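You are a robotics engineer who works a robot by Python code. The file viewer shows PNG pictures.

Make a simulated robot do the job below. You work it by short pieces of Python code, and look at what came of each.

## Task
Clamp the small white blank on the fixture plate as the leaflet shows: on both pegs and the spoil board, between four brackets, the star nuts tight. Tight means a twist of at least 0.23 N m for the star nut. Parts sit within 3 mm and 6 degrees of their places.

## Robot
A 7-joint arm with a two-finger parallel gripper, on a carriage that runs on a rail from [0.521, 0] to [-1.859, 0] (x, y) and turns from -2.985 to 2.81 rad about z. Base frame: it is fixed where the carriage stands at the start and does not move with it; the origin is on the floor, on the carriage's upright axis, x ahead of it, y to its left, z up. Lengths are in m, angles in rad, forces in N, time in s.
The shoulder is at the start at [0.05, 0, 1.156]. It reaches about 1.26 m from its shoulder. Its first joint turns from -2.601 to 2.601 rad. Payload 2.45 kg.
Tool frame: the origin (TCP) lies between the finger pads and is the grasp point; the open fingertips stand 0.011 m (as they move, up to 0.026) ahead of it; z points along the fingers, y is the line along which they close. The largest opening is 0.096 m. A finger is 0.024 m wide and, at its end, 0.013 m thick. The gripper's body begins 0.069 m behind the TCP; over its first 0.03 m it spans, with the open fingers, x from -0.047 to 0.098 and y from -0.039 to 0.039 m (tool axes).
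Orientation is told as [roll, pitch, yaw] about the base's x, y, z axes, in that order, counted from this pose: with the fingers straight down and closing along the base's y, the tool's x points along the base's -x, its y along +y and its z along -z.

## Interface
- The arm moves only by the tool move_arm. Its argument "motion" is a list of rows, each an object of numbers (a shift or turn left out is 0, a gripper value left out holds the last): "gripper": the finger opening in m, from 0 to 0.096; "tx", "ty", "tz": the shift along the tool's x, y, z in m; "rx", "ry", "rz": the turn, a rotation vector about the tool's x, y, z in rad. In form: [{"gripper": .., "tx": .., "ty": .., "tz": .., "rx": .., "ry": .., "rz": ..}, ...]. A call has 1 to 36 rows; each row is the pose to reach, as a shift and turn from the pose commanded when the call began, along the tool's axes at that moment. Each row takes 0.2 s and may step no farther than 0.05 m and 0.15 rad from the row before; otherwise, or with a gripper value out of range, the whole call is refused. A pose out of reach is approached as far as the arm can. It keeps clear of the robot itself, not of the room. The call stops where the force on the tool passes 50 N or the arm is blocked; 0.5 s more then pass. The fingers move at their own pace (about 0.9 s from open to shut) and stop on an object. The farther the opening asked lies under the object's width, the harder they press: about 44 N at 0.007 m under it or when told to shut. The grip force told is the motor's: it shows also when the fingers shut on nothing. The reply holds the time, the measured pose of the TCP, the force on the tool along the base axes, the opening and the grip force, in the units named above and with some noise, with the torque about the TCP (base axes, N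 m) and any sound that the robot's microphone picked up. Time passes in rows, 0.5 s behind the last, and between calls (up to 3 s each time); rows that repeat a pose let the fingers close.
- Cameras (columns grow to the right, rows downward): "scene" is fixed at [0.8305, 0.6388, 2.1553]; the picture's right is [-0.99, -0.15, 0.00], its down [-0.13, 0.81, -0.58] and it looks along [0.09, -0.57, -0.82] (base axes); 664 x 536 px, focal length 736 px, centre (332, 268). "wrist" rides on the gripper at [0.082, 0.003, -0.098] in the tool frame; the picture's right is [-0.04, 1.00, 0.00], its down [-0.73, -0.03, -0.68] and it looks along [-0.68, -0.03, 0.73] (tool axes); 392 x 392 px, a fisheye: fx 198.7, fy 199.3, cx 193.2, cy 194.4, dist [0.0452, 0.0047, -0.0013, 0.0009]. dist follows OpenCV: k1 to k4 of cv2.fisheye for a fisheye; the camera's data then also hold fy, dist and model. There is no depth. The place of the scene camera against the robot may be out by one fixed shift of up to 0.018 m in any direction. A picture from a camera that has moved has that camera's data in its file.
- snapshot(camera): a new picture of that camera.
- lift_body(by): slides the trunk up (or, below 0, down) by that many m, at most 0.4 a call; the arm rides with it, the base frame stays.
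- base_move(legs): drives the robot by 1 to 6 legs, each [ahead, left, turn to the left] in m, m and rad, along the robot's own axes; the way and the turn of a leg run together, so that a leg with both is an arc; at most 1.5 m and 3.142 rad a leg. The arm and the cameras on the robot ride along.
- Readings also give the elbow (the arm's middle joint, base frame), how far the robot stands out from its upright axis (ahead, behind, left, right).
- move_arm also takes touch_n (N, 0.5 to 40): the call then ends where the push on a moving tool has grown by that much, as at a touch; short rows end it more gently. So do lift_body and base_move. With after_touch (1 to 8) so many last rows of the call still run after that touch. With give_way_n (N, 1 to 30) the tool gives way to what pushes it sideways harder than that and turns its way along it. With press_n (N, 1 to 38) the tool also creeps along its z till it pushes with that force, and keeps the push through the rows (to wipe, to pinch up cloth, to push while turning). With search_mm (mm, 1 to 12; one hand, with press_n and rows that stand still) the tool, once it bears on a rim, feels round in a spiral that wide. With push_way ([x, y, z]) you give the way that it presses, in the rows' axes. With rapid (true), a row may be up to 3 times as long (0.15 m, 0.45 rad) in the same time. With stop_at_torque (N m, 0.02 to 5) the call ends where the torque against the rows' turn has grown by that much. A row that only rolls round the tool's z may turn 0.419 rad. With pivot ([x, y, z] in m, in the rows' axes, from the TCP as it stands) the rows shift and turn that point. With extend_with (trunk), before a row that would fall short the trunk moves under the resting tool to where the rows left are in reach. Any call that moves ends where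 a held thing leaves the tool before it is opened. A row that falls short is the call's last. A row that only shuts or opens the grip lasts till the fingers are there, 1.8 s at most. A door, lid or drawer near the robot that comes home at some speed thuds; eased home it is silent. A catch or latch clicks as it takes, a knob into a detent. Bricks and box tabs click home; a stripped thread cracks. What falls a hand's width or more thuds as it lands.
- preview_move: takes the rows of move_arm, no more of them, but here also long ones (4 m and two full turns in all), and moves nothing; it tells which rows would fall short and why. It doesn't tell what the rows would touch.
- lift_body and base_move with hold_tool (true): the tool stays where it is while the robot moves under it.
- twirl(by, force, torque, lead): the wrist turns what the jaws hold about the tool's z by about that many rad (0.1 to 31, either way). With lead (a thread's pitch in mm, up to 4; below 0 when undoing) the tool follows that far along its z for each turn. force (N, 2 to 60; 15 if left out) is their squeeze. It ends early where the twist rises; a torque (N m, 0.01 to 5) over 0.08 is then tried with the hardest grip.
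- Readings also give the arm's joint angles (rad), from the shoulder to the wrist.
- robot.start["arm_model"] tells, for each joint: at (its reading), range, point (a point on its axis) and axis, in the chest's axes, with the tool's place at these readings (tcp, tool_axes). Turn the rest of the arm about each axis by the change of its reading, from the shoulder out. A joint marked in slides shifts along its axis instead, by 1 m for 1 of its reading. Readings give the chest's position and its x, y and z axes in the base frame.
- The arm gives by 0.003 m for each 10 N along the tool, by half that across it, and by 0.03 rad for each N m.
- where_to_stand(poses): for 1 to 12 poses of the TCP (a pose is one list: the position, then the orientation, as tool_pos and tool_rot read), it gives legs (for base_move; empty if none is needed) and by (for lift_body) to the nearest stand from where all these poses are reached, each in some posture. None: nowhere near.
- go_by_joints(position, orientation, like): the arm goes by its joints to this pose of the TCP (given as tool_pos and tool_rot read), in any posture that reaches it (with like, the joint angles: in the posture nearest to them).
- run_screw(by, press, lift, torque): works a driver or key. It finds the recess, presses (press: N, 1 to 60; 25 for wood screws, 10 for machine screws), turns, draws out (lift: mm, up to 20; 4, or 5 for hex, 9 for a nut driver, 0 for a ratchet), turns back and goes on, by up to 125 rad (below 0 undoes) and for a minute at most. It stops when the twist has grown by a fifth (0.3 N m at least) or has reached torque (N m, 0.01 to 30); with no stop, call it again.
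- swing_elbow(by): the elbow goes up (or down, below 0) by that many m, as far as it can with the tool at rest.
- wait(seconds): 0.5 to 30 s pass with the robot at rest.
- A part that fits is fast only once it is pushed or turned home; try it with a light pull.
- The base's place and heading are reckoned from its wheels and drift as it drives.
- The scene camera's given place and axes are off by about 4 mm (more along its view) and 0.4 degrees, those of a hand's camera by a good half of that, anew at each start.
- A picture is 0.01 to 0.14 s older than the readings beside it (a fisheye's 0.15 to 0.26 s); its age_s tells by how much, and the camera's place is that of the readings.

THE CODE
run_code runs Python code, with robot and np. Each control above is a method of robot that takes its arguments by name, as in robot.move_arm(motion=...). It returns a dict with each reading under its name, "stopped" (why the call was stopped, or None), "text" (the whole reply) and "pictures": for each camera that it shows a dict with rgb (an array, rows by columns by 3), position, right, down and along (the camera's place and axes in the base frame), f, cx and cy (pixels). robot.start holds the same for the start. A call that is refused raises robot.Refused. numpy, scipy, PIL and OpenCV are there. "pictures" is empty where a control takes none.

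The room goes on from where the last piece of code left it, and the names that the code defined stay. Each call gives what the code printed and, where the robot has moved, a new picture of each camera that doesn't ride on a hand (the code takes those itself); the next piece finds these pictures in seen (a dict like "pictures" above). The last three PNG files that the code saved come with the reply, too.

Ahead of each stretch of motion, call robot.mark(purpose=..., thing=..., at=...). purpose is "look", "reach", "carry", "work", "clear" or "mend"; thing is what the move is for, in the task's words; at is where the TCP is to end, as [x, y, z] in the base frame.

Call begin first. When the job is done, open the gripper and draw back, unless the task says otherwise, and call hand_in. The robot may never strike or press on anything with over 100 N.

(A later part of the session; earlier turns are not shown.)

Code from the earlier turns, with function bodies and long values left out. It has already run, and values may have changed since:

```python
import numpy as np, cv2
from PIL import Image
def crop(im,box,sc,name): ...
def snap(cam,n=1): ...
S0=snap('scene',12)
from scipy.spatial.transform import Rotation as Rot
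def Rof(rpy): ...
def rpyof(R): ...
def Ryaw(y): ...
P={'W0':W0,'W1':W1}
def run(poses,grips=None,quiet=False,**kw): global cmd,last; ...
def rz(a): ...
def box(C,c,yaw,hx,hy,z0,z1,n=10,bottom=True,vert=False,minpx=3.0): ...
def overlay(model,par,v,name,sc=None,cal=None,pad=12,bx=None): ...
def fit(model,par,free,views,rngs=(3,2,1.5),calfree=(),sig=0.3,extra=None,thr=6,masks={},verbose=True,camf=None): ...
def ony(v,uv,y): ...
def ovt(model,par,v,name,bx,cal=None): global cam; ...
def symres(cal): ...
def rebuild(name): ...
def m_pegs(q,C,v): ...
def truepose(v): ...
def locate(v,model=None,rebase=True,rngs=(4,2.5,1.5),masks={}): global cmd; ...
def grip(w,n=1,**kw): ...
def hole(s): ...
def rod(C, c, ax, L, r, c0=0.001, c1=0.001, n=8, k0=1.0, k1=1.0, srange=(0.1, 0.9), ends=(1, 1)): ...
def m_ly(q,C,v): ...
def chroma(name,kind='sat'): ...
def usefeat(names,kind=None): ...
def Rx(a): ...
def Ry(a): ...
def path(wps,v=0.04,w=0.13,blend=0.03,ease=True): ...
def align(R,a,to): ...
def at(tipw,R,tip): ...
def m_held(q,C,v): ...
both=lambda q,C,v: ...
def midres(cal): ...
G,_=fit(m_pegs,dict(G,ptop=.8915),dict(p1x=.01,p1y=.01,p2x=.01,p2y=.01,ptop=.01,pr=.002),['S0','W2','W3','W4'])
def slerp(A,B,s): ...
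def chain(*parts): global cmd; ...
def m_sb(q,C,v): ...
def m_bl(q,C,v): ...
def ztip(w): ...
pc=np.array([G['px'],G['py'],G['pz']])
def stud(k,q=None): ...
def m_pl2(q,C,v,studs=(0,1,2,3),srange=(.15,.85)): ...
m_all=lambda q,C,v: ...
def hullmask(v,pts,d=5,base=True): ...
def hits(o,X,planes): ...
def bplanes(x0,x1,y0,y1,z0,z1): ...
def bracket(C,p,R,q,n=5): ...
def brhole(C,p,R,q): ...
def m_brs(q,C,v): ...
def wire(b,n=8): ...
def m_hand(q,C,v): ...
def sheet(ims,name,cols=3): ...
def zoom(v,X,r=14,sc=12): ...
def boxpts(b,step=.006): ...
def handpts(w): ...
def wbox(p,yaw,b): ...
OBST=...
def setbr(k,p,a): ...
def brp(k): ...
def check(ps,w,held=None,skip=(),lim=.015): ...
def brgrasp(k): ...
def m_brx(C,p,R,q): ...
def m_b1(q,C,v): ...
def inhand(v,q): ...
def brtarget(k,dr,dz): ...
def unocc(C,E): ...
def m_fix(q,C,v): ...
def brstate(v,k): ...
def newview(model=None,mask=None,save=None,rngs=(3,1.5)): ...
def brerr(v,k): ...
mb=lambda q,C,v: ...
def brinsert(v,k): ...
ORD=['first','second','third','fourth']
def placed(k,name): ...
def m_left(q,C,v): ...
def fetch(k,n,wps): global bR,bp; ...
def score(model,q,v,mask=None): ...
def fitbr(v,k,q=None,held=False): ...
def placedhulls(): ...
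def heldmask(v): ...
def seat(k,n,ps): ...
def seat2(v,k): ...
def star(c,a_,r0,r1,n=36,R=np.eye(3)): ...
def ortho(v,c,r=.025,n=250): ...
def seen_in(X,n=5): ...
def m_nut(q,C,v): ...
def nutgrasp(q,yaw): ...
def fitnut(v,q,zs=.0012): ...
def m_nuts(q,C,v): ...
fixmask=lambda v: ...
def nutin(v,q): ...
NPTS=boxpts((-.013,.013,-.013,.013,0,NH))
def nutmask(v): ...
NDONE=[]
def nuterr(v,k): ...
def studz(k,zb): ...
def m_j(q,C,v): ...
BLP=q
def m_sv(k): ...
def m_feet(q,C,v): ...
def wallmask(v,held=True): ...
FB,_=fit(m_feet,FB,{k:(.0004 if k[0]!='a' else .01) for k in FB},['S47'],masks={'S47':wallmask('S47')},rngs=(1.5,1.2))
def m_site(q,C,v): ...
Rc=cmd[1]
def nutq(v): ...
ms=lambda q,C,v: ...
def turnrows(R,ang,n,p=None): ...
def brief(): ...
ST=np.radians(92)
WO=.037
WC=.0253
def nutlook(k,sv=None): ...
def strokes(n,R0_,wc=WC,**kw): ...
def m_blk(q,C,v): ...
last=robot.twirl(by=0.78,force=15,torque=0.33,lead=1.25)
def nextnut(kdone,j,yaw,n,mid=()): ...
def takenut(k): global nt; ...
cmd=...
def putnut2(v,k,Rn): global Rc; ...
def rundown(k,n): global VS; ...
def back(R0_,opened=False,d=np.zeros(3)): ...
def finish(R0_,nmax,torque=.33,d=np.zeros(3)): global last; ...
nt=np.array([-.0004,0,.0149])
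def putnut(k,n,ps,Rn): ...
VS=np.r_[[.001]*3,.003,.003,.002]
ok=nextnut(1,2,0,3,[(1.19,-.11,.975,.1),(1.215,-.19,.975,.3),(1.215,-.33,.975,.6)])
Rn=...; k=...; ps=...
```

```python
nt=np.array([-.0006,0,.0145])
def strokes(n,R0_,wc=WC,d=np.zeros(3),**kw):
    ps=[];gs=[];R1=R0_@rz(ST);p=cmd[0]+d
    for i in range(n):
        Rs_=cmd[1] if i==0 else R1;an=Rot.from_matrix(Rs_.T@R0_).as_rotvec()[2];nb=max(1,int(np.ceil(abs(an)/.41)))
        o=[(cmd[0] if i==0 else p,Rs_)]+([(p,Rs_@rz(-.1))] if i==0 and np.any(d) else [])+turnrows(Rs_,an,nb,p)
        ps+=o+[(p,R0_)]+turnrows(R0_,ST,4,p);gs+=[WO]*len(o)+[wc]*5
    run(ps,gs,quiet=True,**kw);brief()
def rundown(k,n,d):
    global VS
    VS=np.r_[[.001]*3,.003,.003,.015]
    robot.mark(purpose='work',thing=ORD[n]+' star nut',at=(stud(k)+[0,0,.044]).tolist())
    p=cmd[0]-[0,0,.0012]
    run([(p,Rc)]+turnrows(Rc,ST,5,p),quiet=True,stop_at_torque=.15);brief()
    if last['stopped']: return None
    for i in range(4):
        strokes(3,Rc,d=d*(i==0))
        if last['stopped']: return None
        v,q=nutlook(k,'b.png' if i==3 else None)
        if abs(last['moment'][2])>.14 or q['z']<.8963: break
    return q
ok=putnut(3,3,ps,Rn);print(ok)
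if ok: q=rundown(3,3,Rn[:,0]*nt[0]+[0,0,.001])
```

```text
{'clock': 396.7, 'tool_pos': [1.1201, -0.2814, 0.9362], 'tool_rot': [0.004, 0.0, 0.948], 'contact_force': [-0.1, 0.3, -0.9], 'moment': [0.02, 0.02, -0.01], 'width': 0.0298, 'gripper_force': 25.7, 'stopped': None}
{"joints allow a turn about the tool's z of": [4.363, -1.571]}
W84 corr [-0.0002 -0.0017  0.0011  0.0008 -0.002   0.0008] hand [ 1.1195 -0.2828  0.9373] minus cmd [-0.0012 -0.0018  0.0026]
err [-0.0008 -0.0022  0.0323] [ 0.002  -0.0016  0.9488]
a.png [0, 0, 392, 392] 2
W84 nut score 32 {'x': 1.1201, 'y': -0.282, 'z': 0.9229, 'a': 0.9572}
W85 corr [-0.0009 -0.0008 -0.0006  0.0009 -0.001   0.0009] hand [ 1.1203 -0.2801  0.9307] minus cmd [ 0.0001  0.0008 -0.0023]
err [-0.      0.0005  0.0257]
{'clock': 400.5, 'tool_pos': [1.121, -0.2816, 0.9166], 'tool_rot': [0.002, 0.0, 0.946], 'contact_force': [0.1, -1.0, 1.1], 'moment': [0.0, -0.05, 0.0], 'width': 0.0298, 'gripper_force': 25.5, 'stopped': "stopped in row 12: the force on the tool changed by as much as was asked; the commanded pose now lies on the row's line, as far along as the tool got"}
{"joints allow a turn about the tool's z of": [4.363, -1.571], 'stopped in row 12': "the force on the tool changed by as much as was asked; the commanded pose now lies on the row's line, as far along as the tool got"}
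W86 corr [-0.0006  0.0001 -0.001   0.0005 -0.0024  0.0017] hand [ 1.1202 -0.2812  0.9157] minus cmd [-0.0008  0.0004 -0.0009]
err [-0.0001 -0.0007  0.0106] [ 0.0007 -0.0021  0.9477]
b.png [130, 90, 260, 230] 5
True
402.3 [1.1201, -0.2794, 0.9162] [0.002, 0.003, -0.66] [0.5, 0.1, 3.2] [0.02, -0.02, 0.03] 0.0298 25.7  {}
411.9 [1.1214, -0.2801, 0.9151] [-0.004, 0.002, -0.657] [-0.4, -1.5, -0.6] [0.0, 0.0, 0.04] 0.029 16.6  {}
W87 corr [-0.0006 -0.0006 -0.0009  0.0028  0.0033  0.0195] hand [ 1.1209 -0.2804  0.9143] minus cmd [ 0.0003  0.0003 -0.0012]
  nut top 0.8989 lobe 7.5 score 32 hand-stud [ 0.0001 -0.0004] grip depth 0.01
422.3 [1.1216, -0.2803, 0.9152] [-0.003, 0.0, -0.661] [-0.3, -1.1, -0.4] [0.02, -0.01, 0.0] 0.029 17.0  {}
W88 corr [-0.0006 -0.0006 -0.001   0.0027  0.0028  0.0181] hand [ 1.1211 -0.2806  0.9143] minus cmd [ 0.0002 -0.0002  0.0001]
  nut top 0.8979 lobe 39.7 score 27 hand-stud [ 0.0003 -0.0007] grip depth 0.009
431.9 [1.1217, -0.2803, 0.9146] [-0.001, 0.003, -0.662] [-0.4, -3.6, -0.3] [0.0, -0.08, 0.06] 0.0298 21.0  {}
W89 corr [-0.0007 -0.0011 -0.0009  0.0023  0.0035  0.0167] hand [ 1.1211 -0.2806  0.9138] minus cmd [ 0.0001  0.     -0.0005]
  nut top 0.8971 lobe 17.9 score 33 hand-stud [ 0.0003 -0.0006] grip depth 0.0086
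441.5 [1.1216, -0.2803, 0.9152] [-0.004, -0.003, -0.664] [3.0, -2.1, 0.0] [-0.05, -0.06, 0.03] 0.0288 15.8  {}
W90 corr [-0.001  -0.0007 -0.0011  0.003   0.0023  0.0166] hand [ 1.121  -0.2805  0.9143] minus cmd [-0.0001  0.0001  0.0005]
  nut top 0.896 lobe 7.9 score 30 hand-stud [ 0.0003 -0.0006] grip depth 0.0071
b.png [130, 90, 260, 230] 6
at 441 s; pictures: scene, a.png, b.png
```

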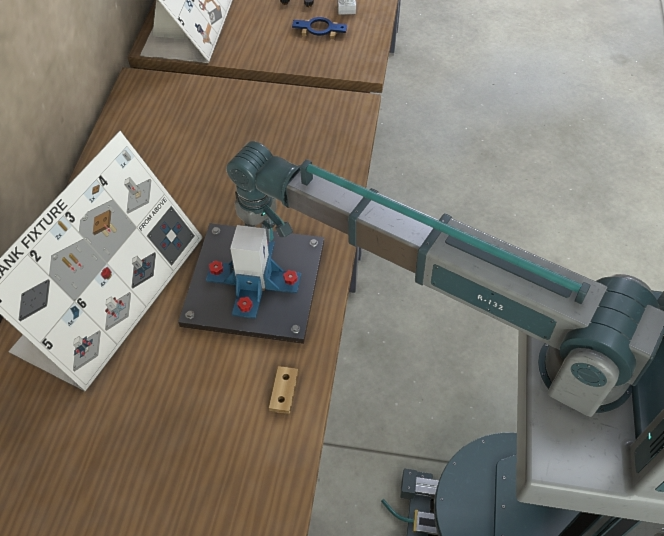

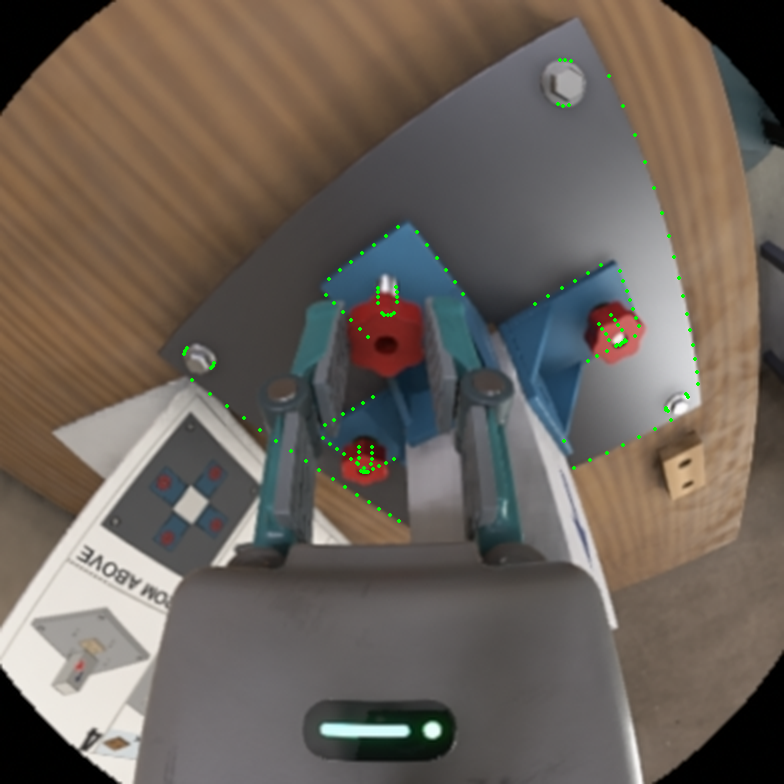

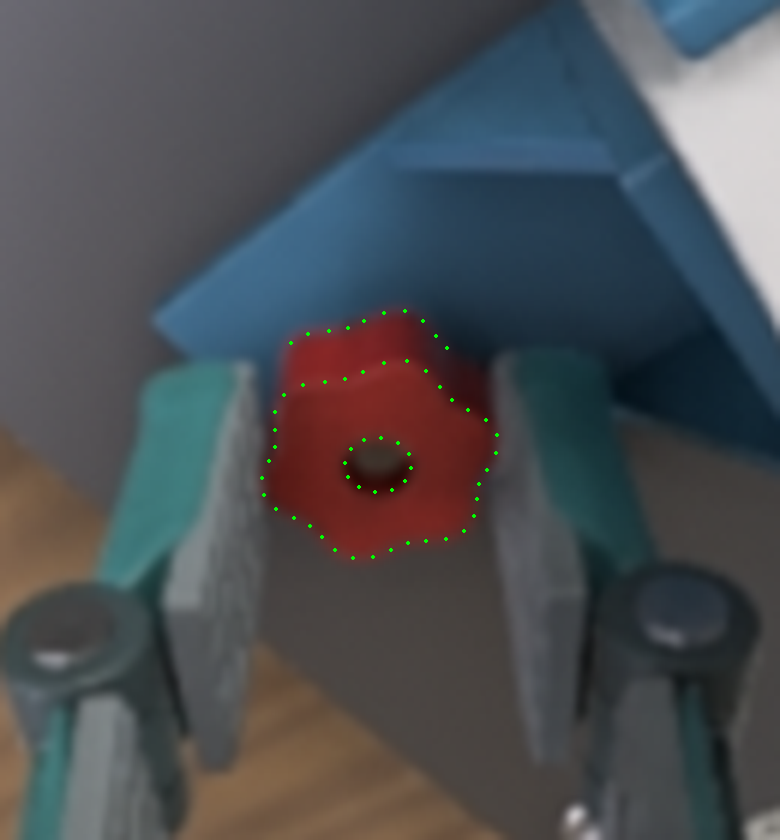

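```python
strokes(2,Rc)
for i in range(5):
    back(Rc,opened=last['width']>.034)
    if last['stopped']: break
    last=robot.twirl(by=1.3,force=15,torque=.33,lead=1.25);brief()
    cmd[1]=Ryaw(last['tool_rot'][2]-.002)
    if last['stopped'] or abs(last['fingers rolled']-1.3)>.06: print(last['text']);break
v,q=nutlook(3,'b.png')
```

```text
447.9 [1.1214, -0.2801, 0.9148] [-0.003, 0.0, -0.66] [-0.1, -0.4, 0.1] [-0.03, -0.04, 0.03] 0.029 17.3  {}
449.7 [1.1213, -0.2796, 0.9149] [-0.002, -0.002, 0.943] [0.4, -0.1, -0.4] [0.01, 0.01, 0.0] 0.0365 0.1  {}
454.6 [1.1205, -0.279, 0.9154] [-0.004, -0.002, -0.356] [0.0, -0.7, -0.1] [-0.02, 0.01, 0.0] 0.0436 0.0  {'mean force': [0.14, -0.19, -0.05], 'fingers rolled': 1.292, 'strokes': 2}
456.0 [1.1205, -0.2792, 0.9155] [-0.001, -0.001, 0.948] [-0.5, -1.0, 0.3] [0.02, -0.01, -0.01] 0.0371 0.1  {}
461.2 [1.122, -0.2805, 0.9151] [-0.003, 0.0, -0.359] [0.1, 0.3, 0.1] [0.01, 0.02, -0.01] 0.0445 0.0  {'mean force': [-0.16, -0.65, -0.35], 'fingers rolled': 1.292, 'strokes': 2}
462.6 [1.122, -0.2806, 0.9152] [-0.001, 0.0, 0.952] [0.2, -0.3, -0.3] [-0.01, 0.0, -0.03] 0.0371 0.0  {}
469.4 [1.1215, -0.2792, 0.9148] [-0.001, -0.001, 0.811] [-0.3, -0.1, 0.2] [-0.01, -0.03, 0.02] 0.0436 0.0 the twist at the wrist rose to the torque asked for {'mean force': [-0.13, -0.09, -0.14], 'fingers rolled': 0.0, 'strokes': 2}
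clock: 469.4
tool_pos: [1.1215, -0.2792, 0.9148]
tool_rot: [-0.001, -0.001, 0.811]
contact_force: [-0.3, -0.1, 0.2]
mean force: [-0.13, -0.09, -0.14]
moment: [-0.01, -0.03, 0.02]
width: 0.0436
gripper_force: 0.0
joint angles: [0.408, 1.536, 0.119, 0.119, 0.002, -1.536, -1.222]
elbow: [1.0272, -0.2403, 1.1358]
trunk travel left (down, up): [-0.661, 0.049]
robot x, y, heading: [0.4286, -0.0032, -0.001]
stands out: [0.74, 2.5, 0.295, 0.361]
chest position: [0.4291, -0.0004, 1.157]
chest axes: [[1.0, -0.0032, 0.0], [0.0032, 1.0, 0.0], [0.0, 0.0, 1.0]]
fingers rolled: 0.0
strokes: 2
stopped: the twist at the wrist rose to the torque asked for
W91 corr [-0.0006 -0.001  -0.0009  0.0014 -0.003  -0.0019] hand [ 1.1206 -0.2802  0.9142] minus cmd [-0.0004  0.0003 -0.0001]
  nut top 0.8957 lobe 29.8 score 33 hand-stud [ 0.     -0.0002] grip depth 0.0069
b.png [130, 90, 260, 230] 6
at 469 s; pictures: scene, b.png
```

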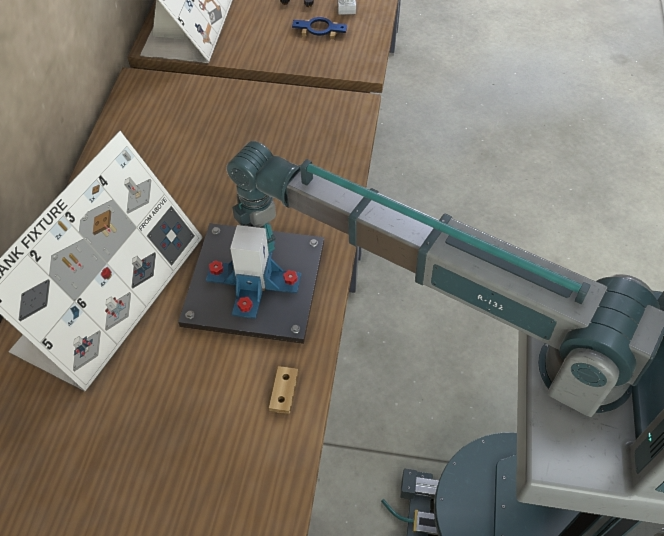

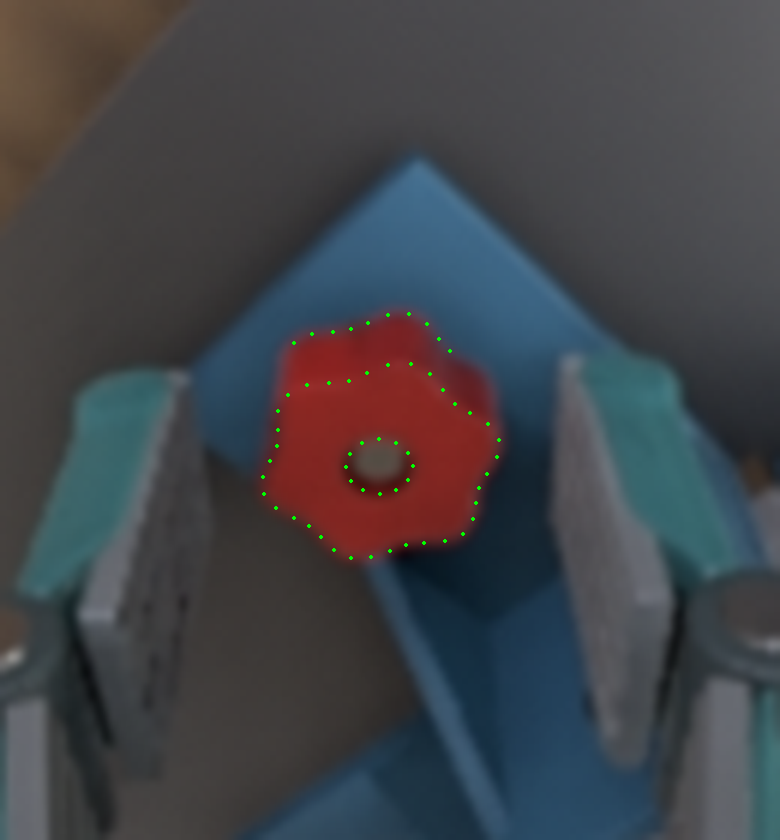

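```python
VS=np.r_[[.001]*3,.003,.003,.003]
NDONE.append(3);OBST['done3']=wbox(stud(3),0,(-.014,.014,-.014,.014,0,.0255))
pe=np.array([1.05,-.35,1.08])
ps=path([(cmd[0]+[0,-.005,.055],cmd[1]),(pe,cmd[1])],blend=.02)
if check(ps,.044)>.002:
    robot.mark(purpose='clear',thing='fixture',at=pe.tolist())
    run(ps,[None]*3+[.08]*(len(ps)-3))
v=newview(m_site,lambda v:wallmask(v,False),save='a.png');sv='S'+v[1:];P[sv]=snap('scene',8)
q,_=fit(m_bl,dict(BLP,x=pc[0],y=pc[1],a=0),dict(x=.003,y=.003,a=.05,z=.003),[v,sv]);print('blank',q['x']-pc[0],q['y']-pc[1],np.degrees(q['a']-G['pa']),q['z']-pc[2])
q,_=fit(m_feet,FB,{k:(.003 if k[0]!='a' else .05) for k in FB},[v,sv],masks={v:wallmask(v,False),sv:wallmask(sv,False)})
crop(P[sv]['rgb'],[170,205,335,350],6,'b.png')
d=np.abs(P[sv]['rgb'].astype(int)-S0['rgb']).max(2);Image.fromarray(np.clip(d*4,0,255).astype(np.uint8)).save('c.png')
```

```text
9 rows; near: [(('finger-', 'done3'), 0.0019, 0), (('finger+', 'done3'), 0.002, 0), (('finger+', 'brCg-1'), 0.0031, 0), (('body', 'blank'), 0.0061, 0), (('block', 'blank'), 0.0061, 0), (('knuckle+', 'blank'), 0.0092, 0), (('knuckle+', 'brCw'), 0.0102, 0), (('finger-', 'stud3'), 0.0119, 0), (('finger+', 'stud3'), 0.012, 0), (('finger+', 'brCw'), 0.0131, 0), (('knuckle+', 'brAw'), 0.0137, 0)]
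W92 corr [-0.0005 -0.001  -0.001   0.0022 -0.0031 -0.0013] hand [ 1.1207 -0.2801  0.9141] minus cmd [ 0.0001  0.     -0.0001]
{'W92': (30, 0.31, 9), 'S92': (71, 0.31, 14)}
x=1.1202(0.0001)  y=-0.1999(0.0002)  a=0.0072(0.0022)  z=1.0094(0.0001)
blank -0.0005017471602977164 6.963130385237437e-05 0.48684881521964973 0.1399349292673121
{'W92': (26, 0.09, 0), 'S92': (41, 0.24, 5)}
x2=0.0005(0.0002)  y2=-0.0005(0.0001)  a2=-0.0022(0.0084)  x1=0.0002(0.0002)  y1=-0.0013(0.0004)  a1=0.0037(0.0155)  x3=0.0005(0.0001)  y3=-0.0001(0.0001)  a3=-0.0156(0.0103)  x0=0.0011(0.0003)  y0=-0.0008(0.0003)  a0=0.0034(0.0141)
at 469 s; pictures: a.png, b.png, c.png
```

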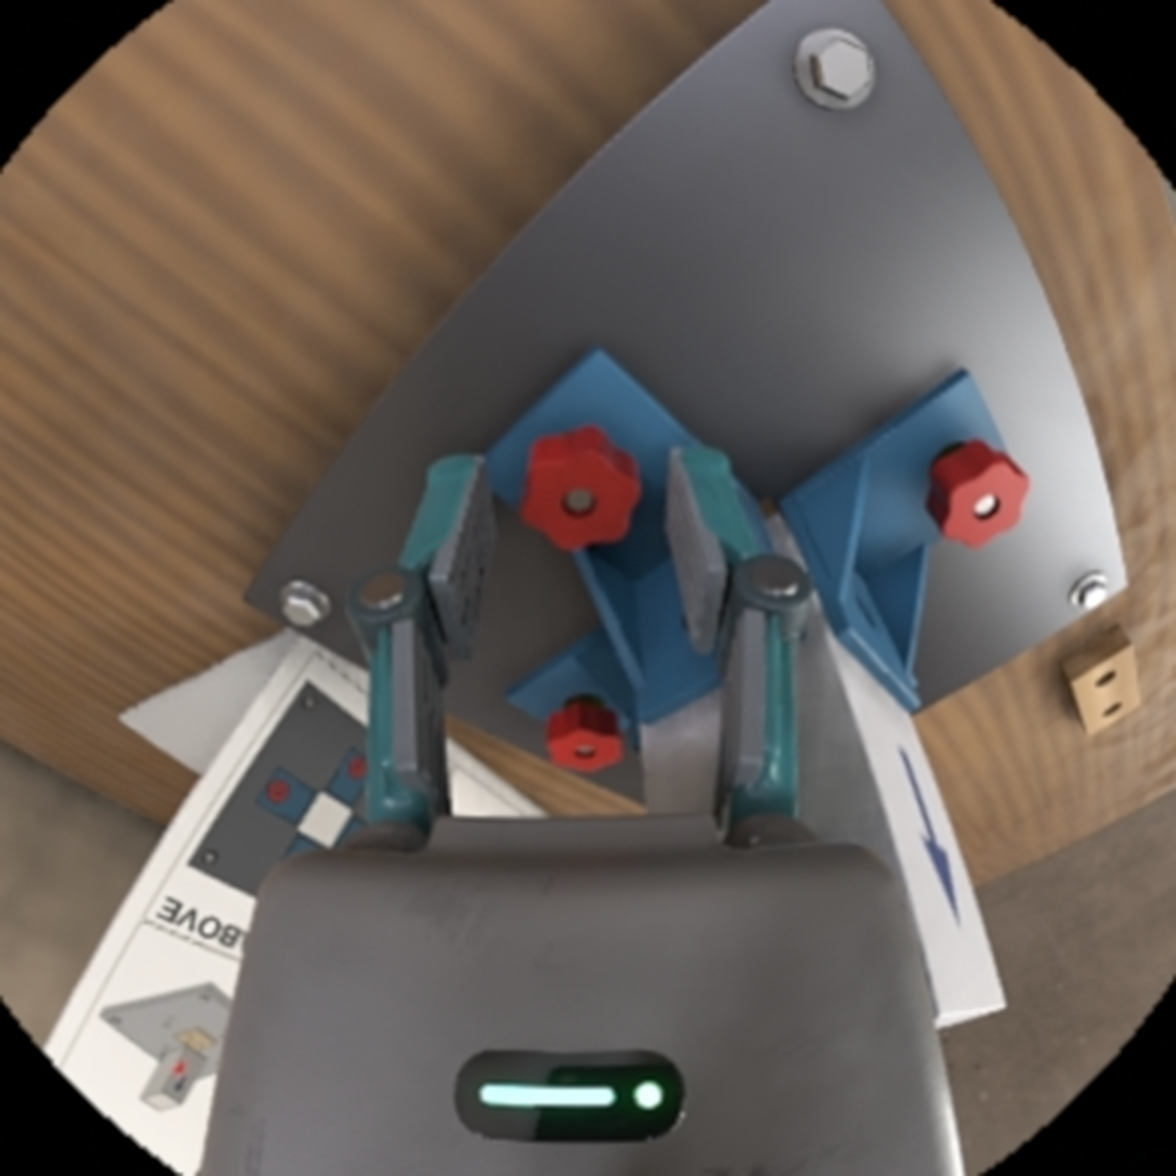

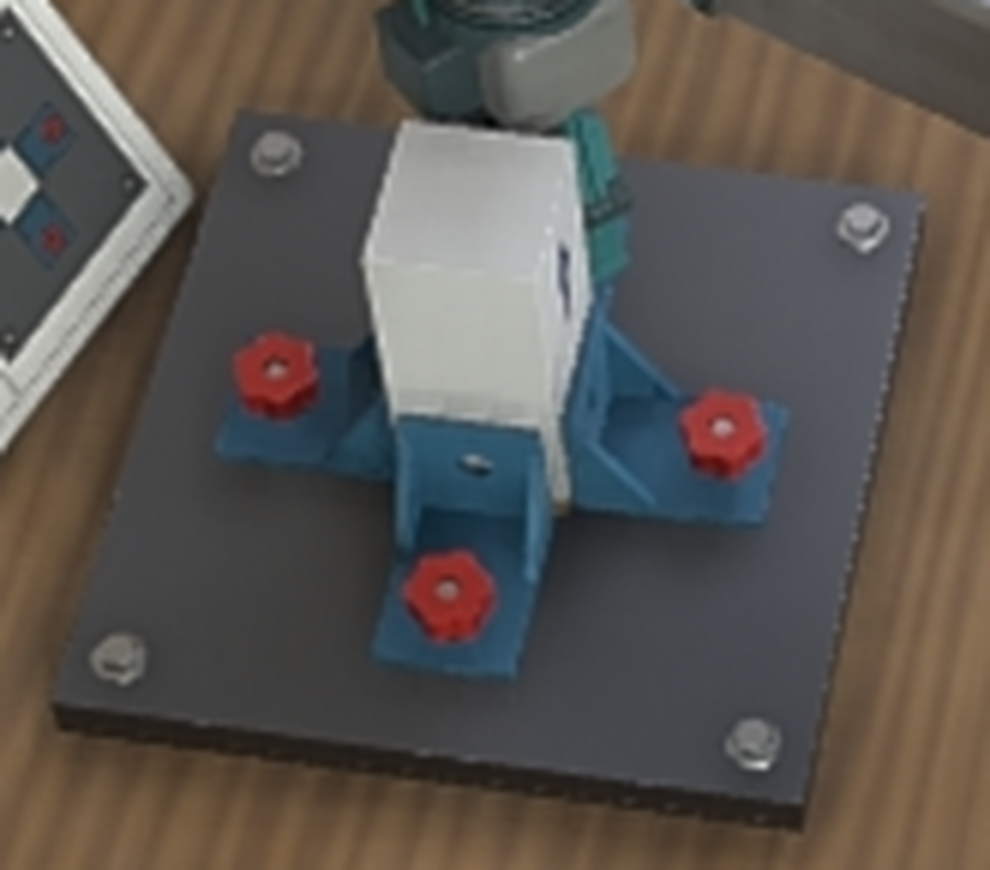

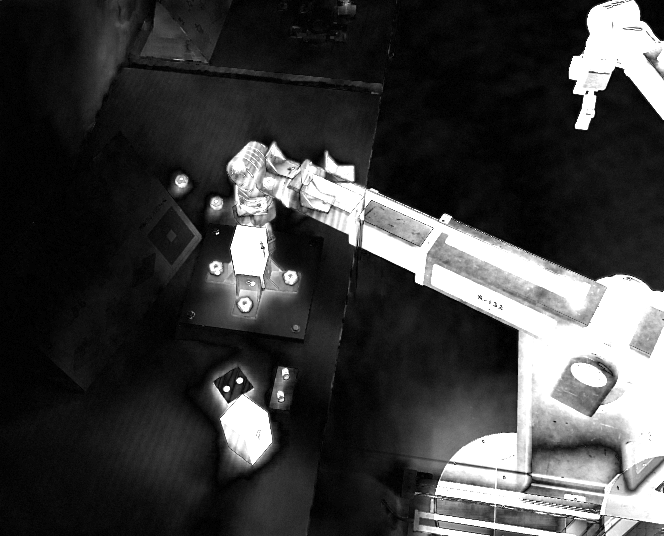

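```python
robot.mark(purpose='clear',thing='fixture',at=pe.tolist())
run(ps,[None]*3+[.08]*(len(ps)-3))
v=newview(m_site,lambda v:wallmask(v,False),save='a.png');sv='S'+v[1:];P[sv]=snap('scene',8)
q,_=fit(lambda q,C,v:box(C,[q['x'],q['y']],q['a'],q['hx'],q['hy'],.93,q['z'],10,bottom=False,vert=True),dict(BLP,x=pc[0],y=pc[1],a=0),dict(x=.003,y=.003,a=.05,z=.003),[v,sv]);print('blank',q['x']-pc[0],q['y']-pc[1],np.degrees(q['a']-G['pa']),q['z']-pc[2])
q,_=fit(m_feet,FB,{k:(.003 if k[0]!='a' else .05) for k in FB},[v,sv],masks={v:wallmask(v,False),sv:wallmask(sv,False)})
crop(P[sv]['rgb'],[170,205,335,350],6,'b.png')
```

```text
{'clock': 471.5, 'tool_pos': [1.0514, -0.3493, 1.0812], 'tool_rot': [0.0, -0.001, 0.813], 'contact_force': [0.1, 0.2, 0.1], 'moment': [-0.01, 0.03, -0.01], 'width': 0.0795, 'gripper_force': 0.0, 'stopped': None}
{"joints allow a turn about the tool's z of": [4.363, -1.571]}
W93 corr [-0.0005 -0.0001 -0.0016 -0.0022 -0.0017 -0.0043] hand [ 1.0508 -0.349   1.0794] minus cmd [ 0.0008  0.001  -0.0006]
{'W93': (45, 0.27, 5), 'S93': (64, 0.32, 4)}
x=1.1208(0.0001)  y=-0.2007(0.0001)  a=0.0021(0.0032)  z=1.0081(0.0001)
blank 4.8601426576144746e-05 -0.0007305517073415424 0.19202724460738144 0.1386377129036459
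{'W93': (31, 0.2, 0), 'S93': (41, 0.35, 7)}
x2=0.0008(0.0002)  y2=0.0011(0.0004)  a2=-0.0168(0.0147)  x1=0.0002(0.0002)  y1=-0.0018(0.0004)  a1=0.0137(0.0149)  x3=0.0006(0.0002)  y3=0.0002(0.0002)  a3=-0.0240(0.0127)  x0=0.0010(0.0004)  y0=-0.0015(0.0004)  a0=0.0178(0.0154)
at 472 s; pictures: scene, a.png, b.png
```

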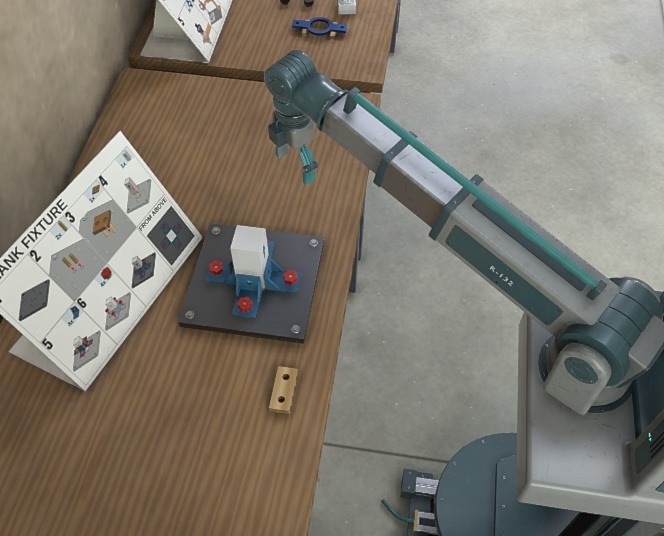

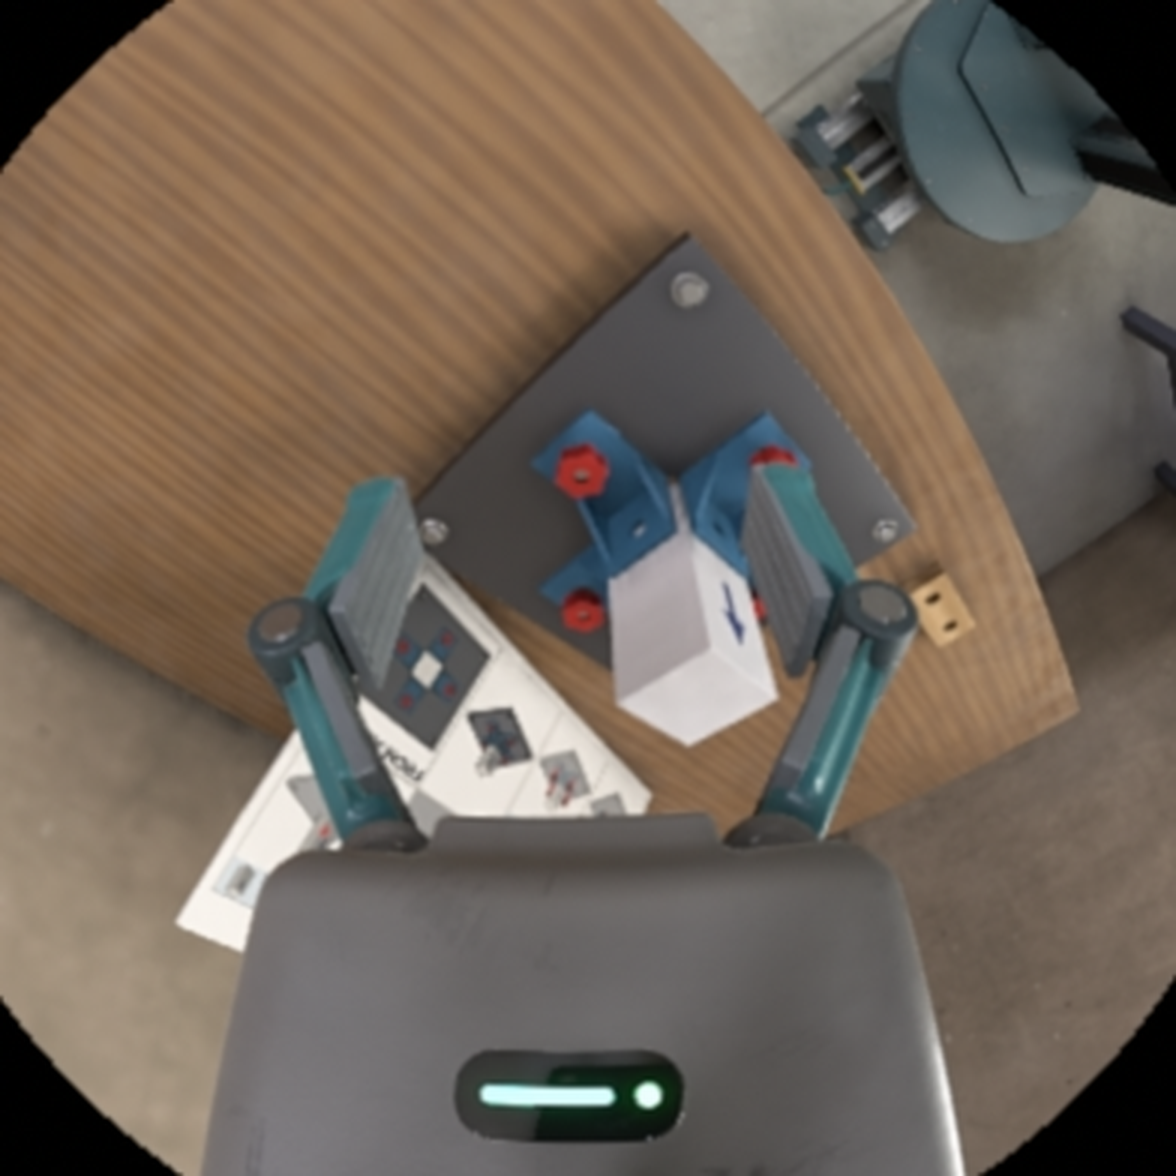

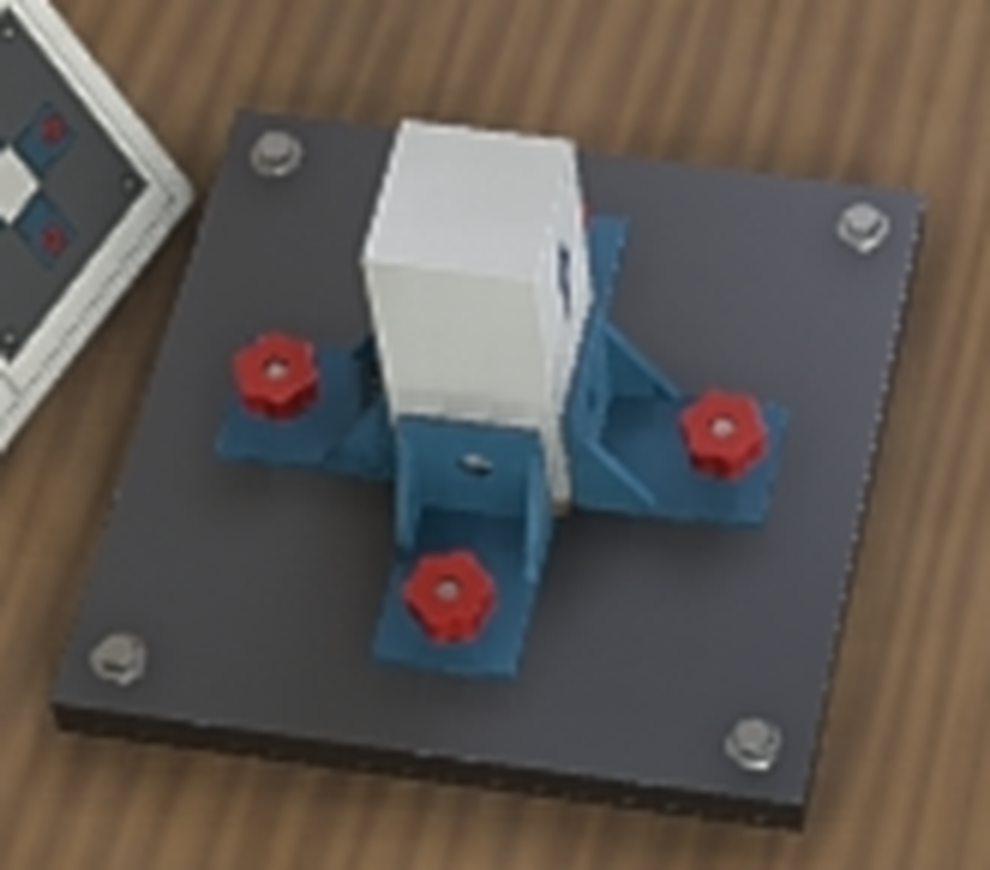

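Request:
hand_in()

```text
Handed in.
```

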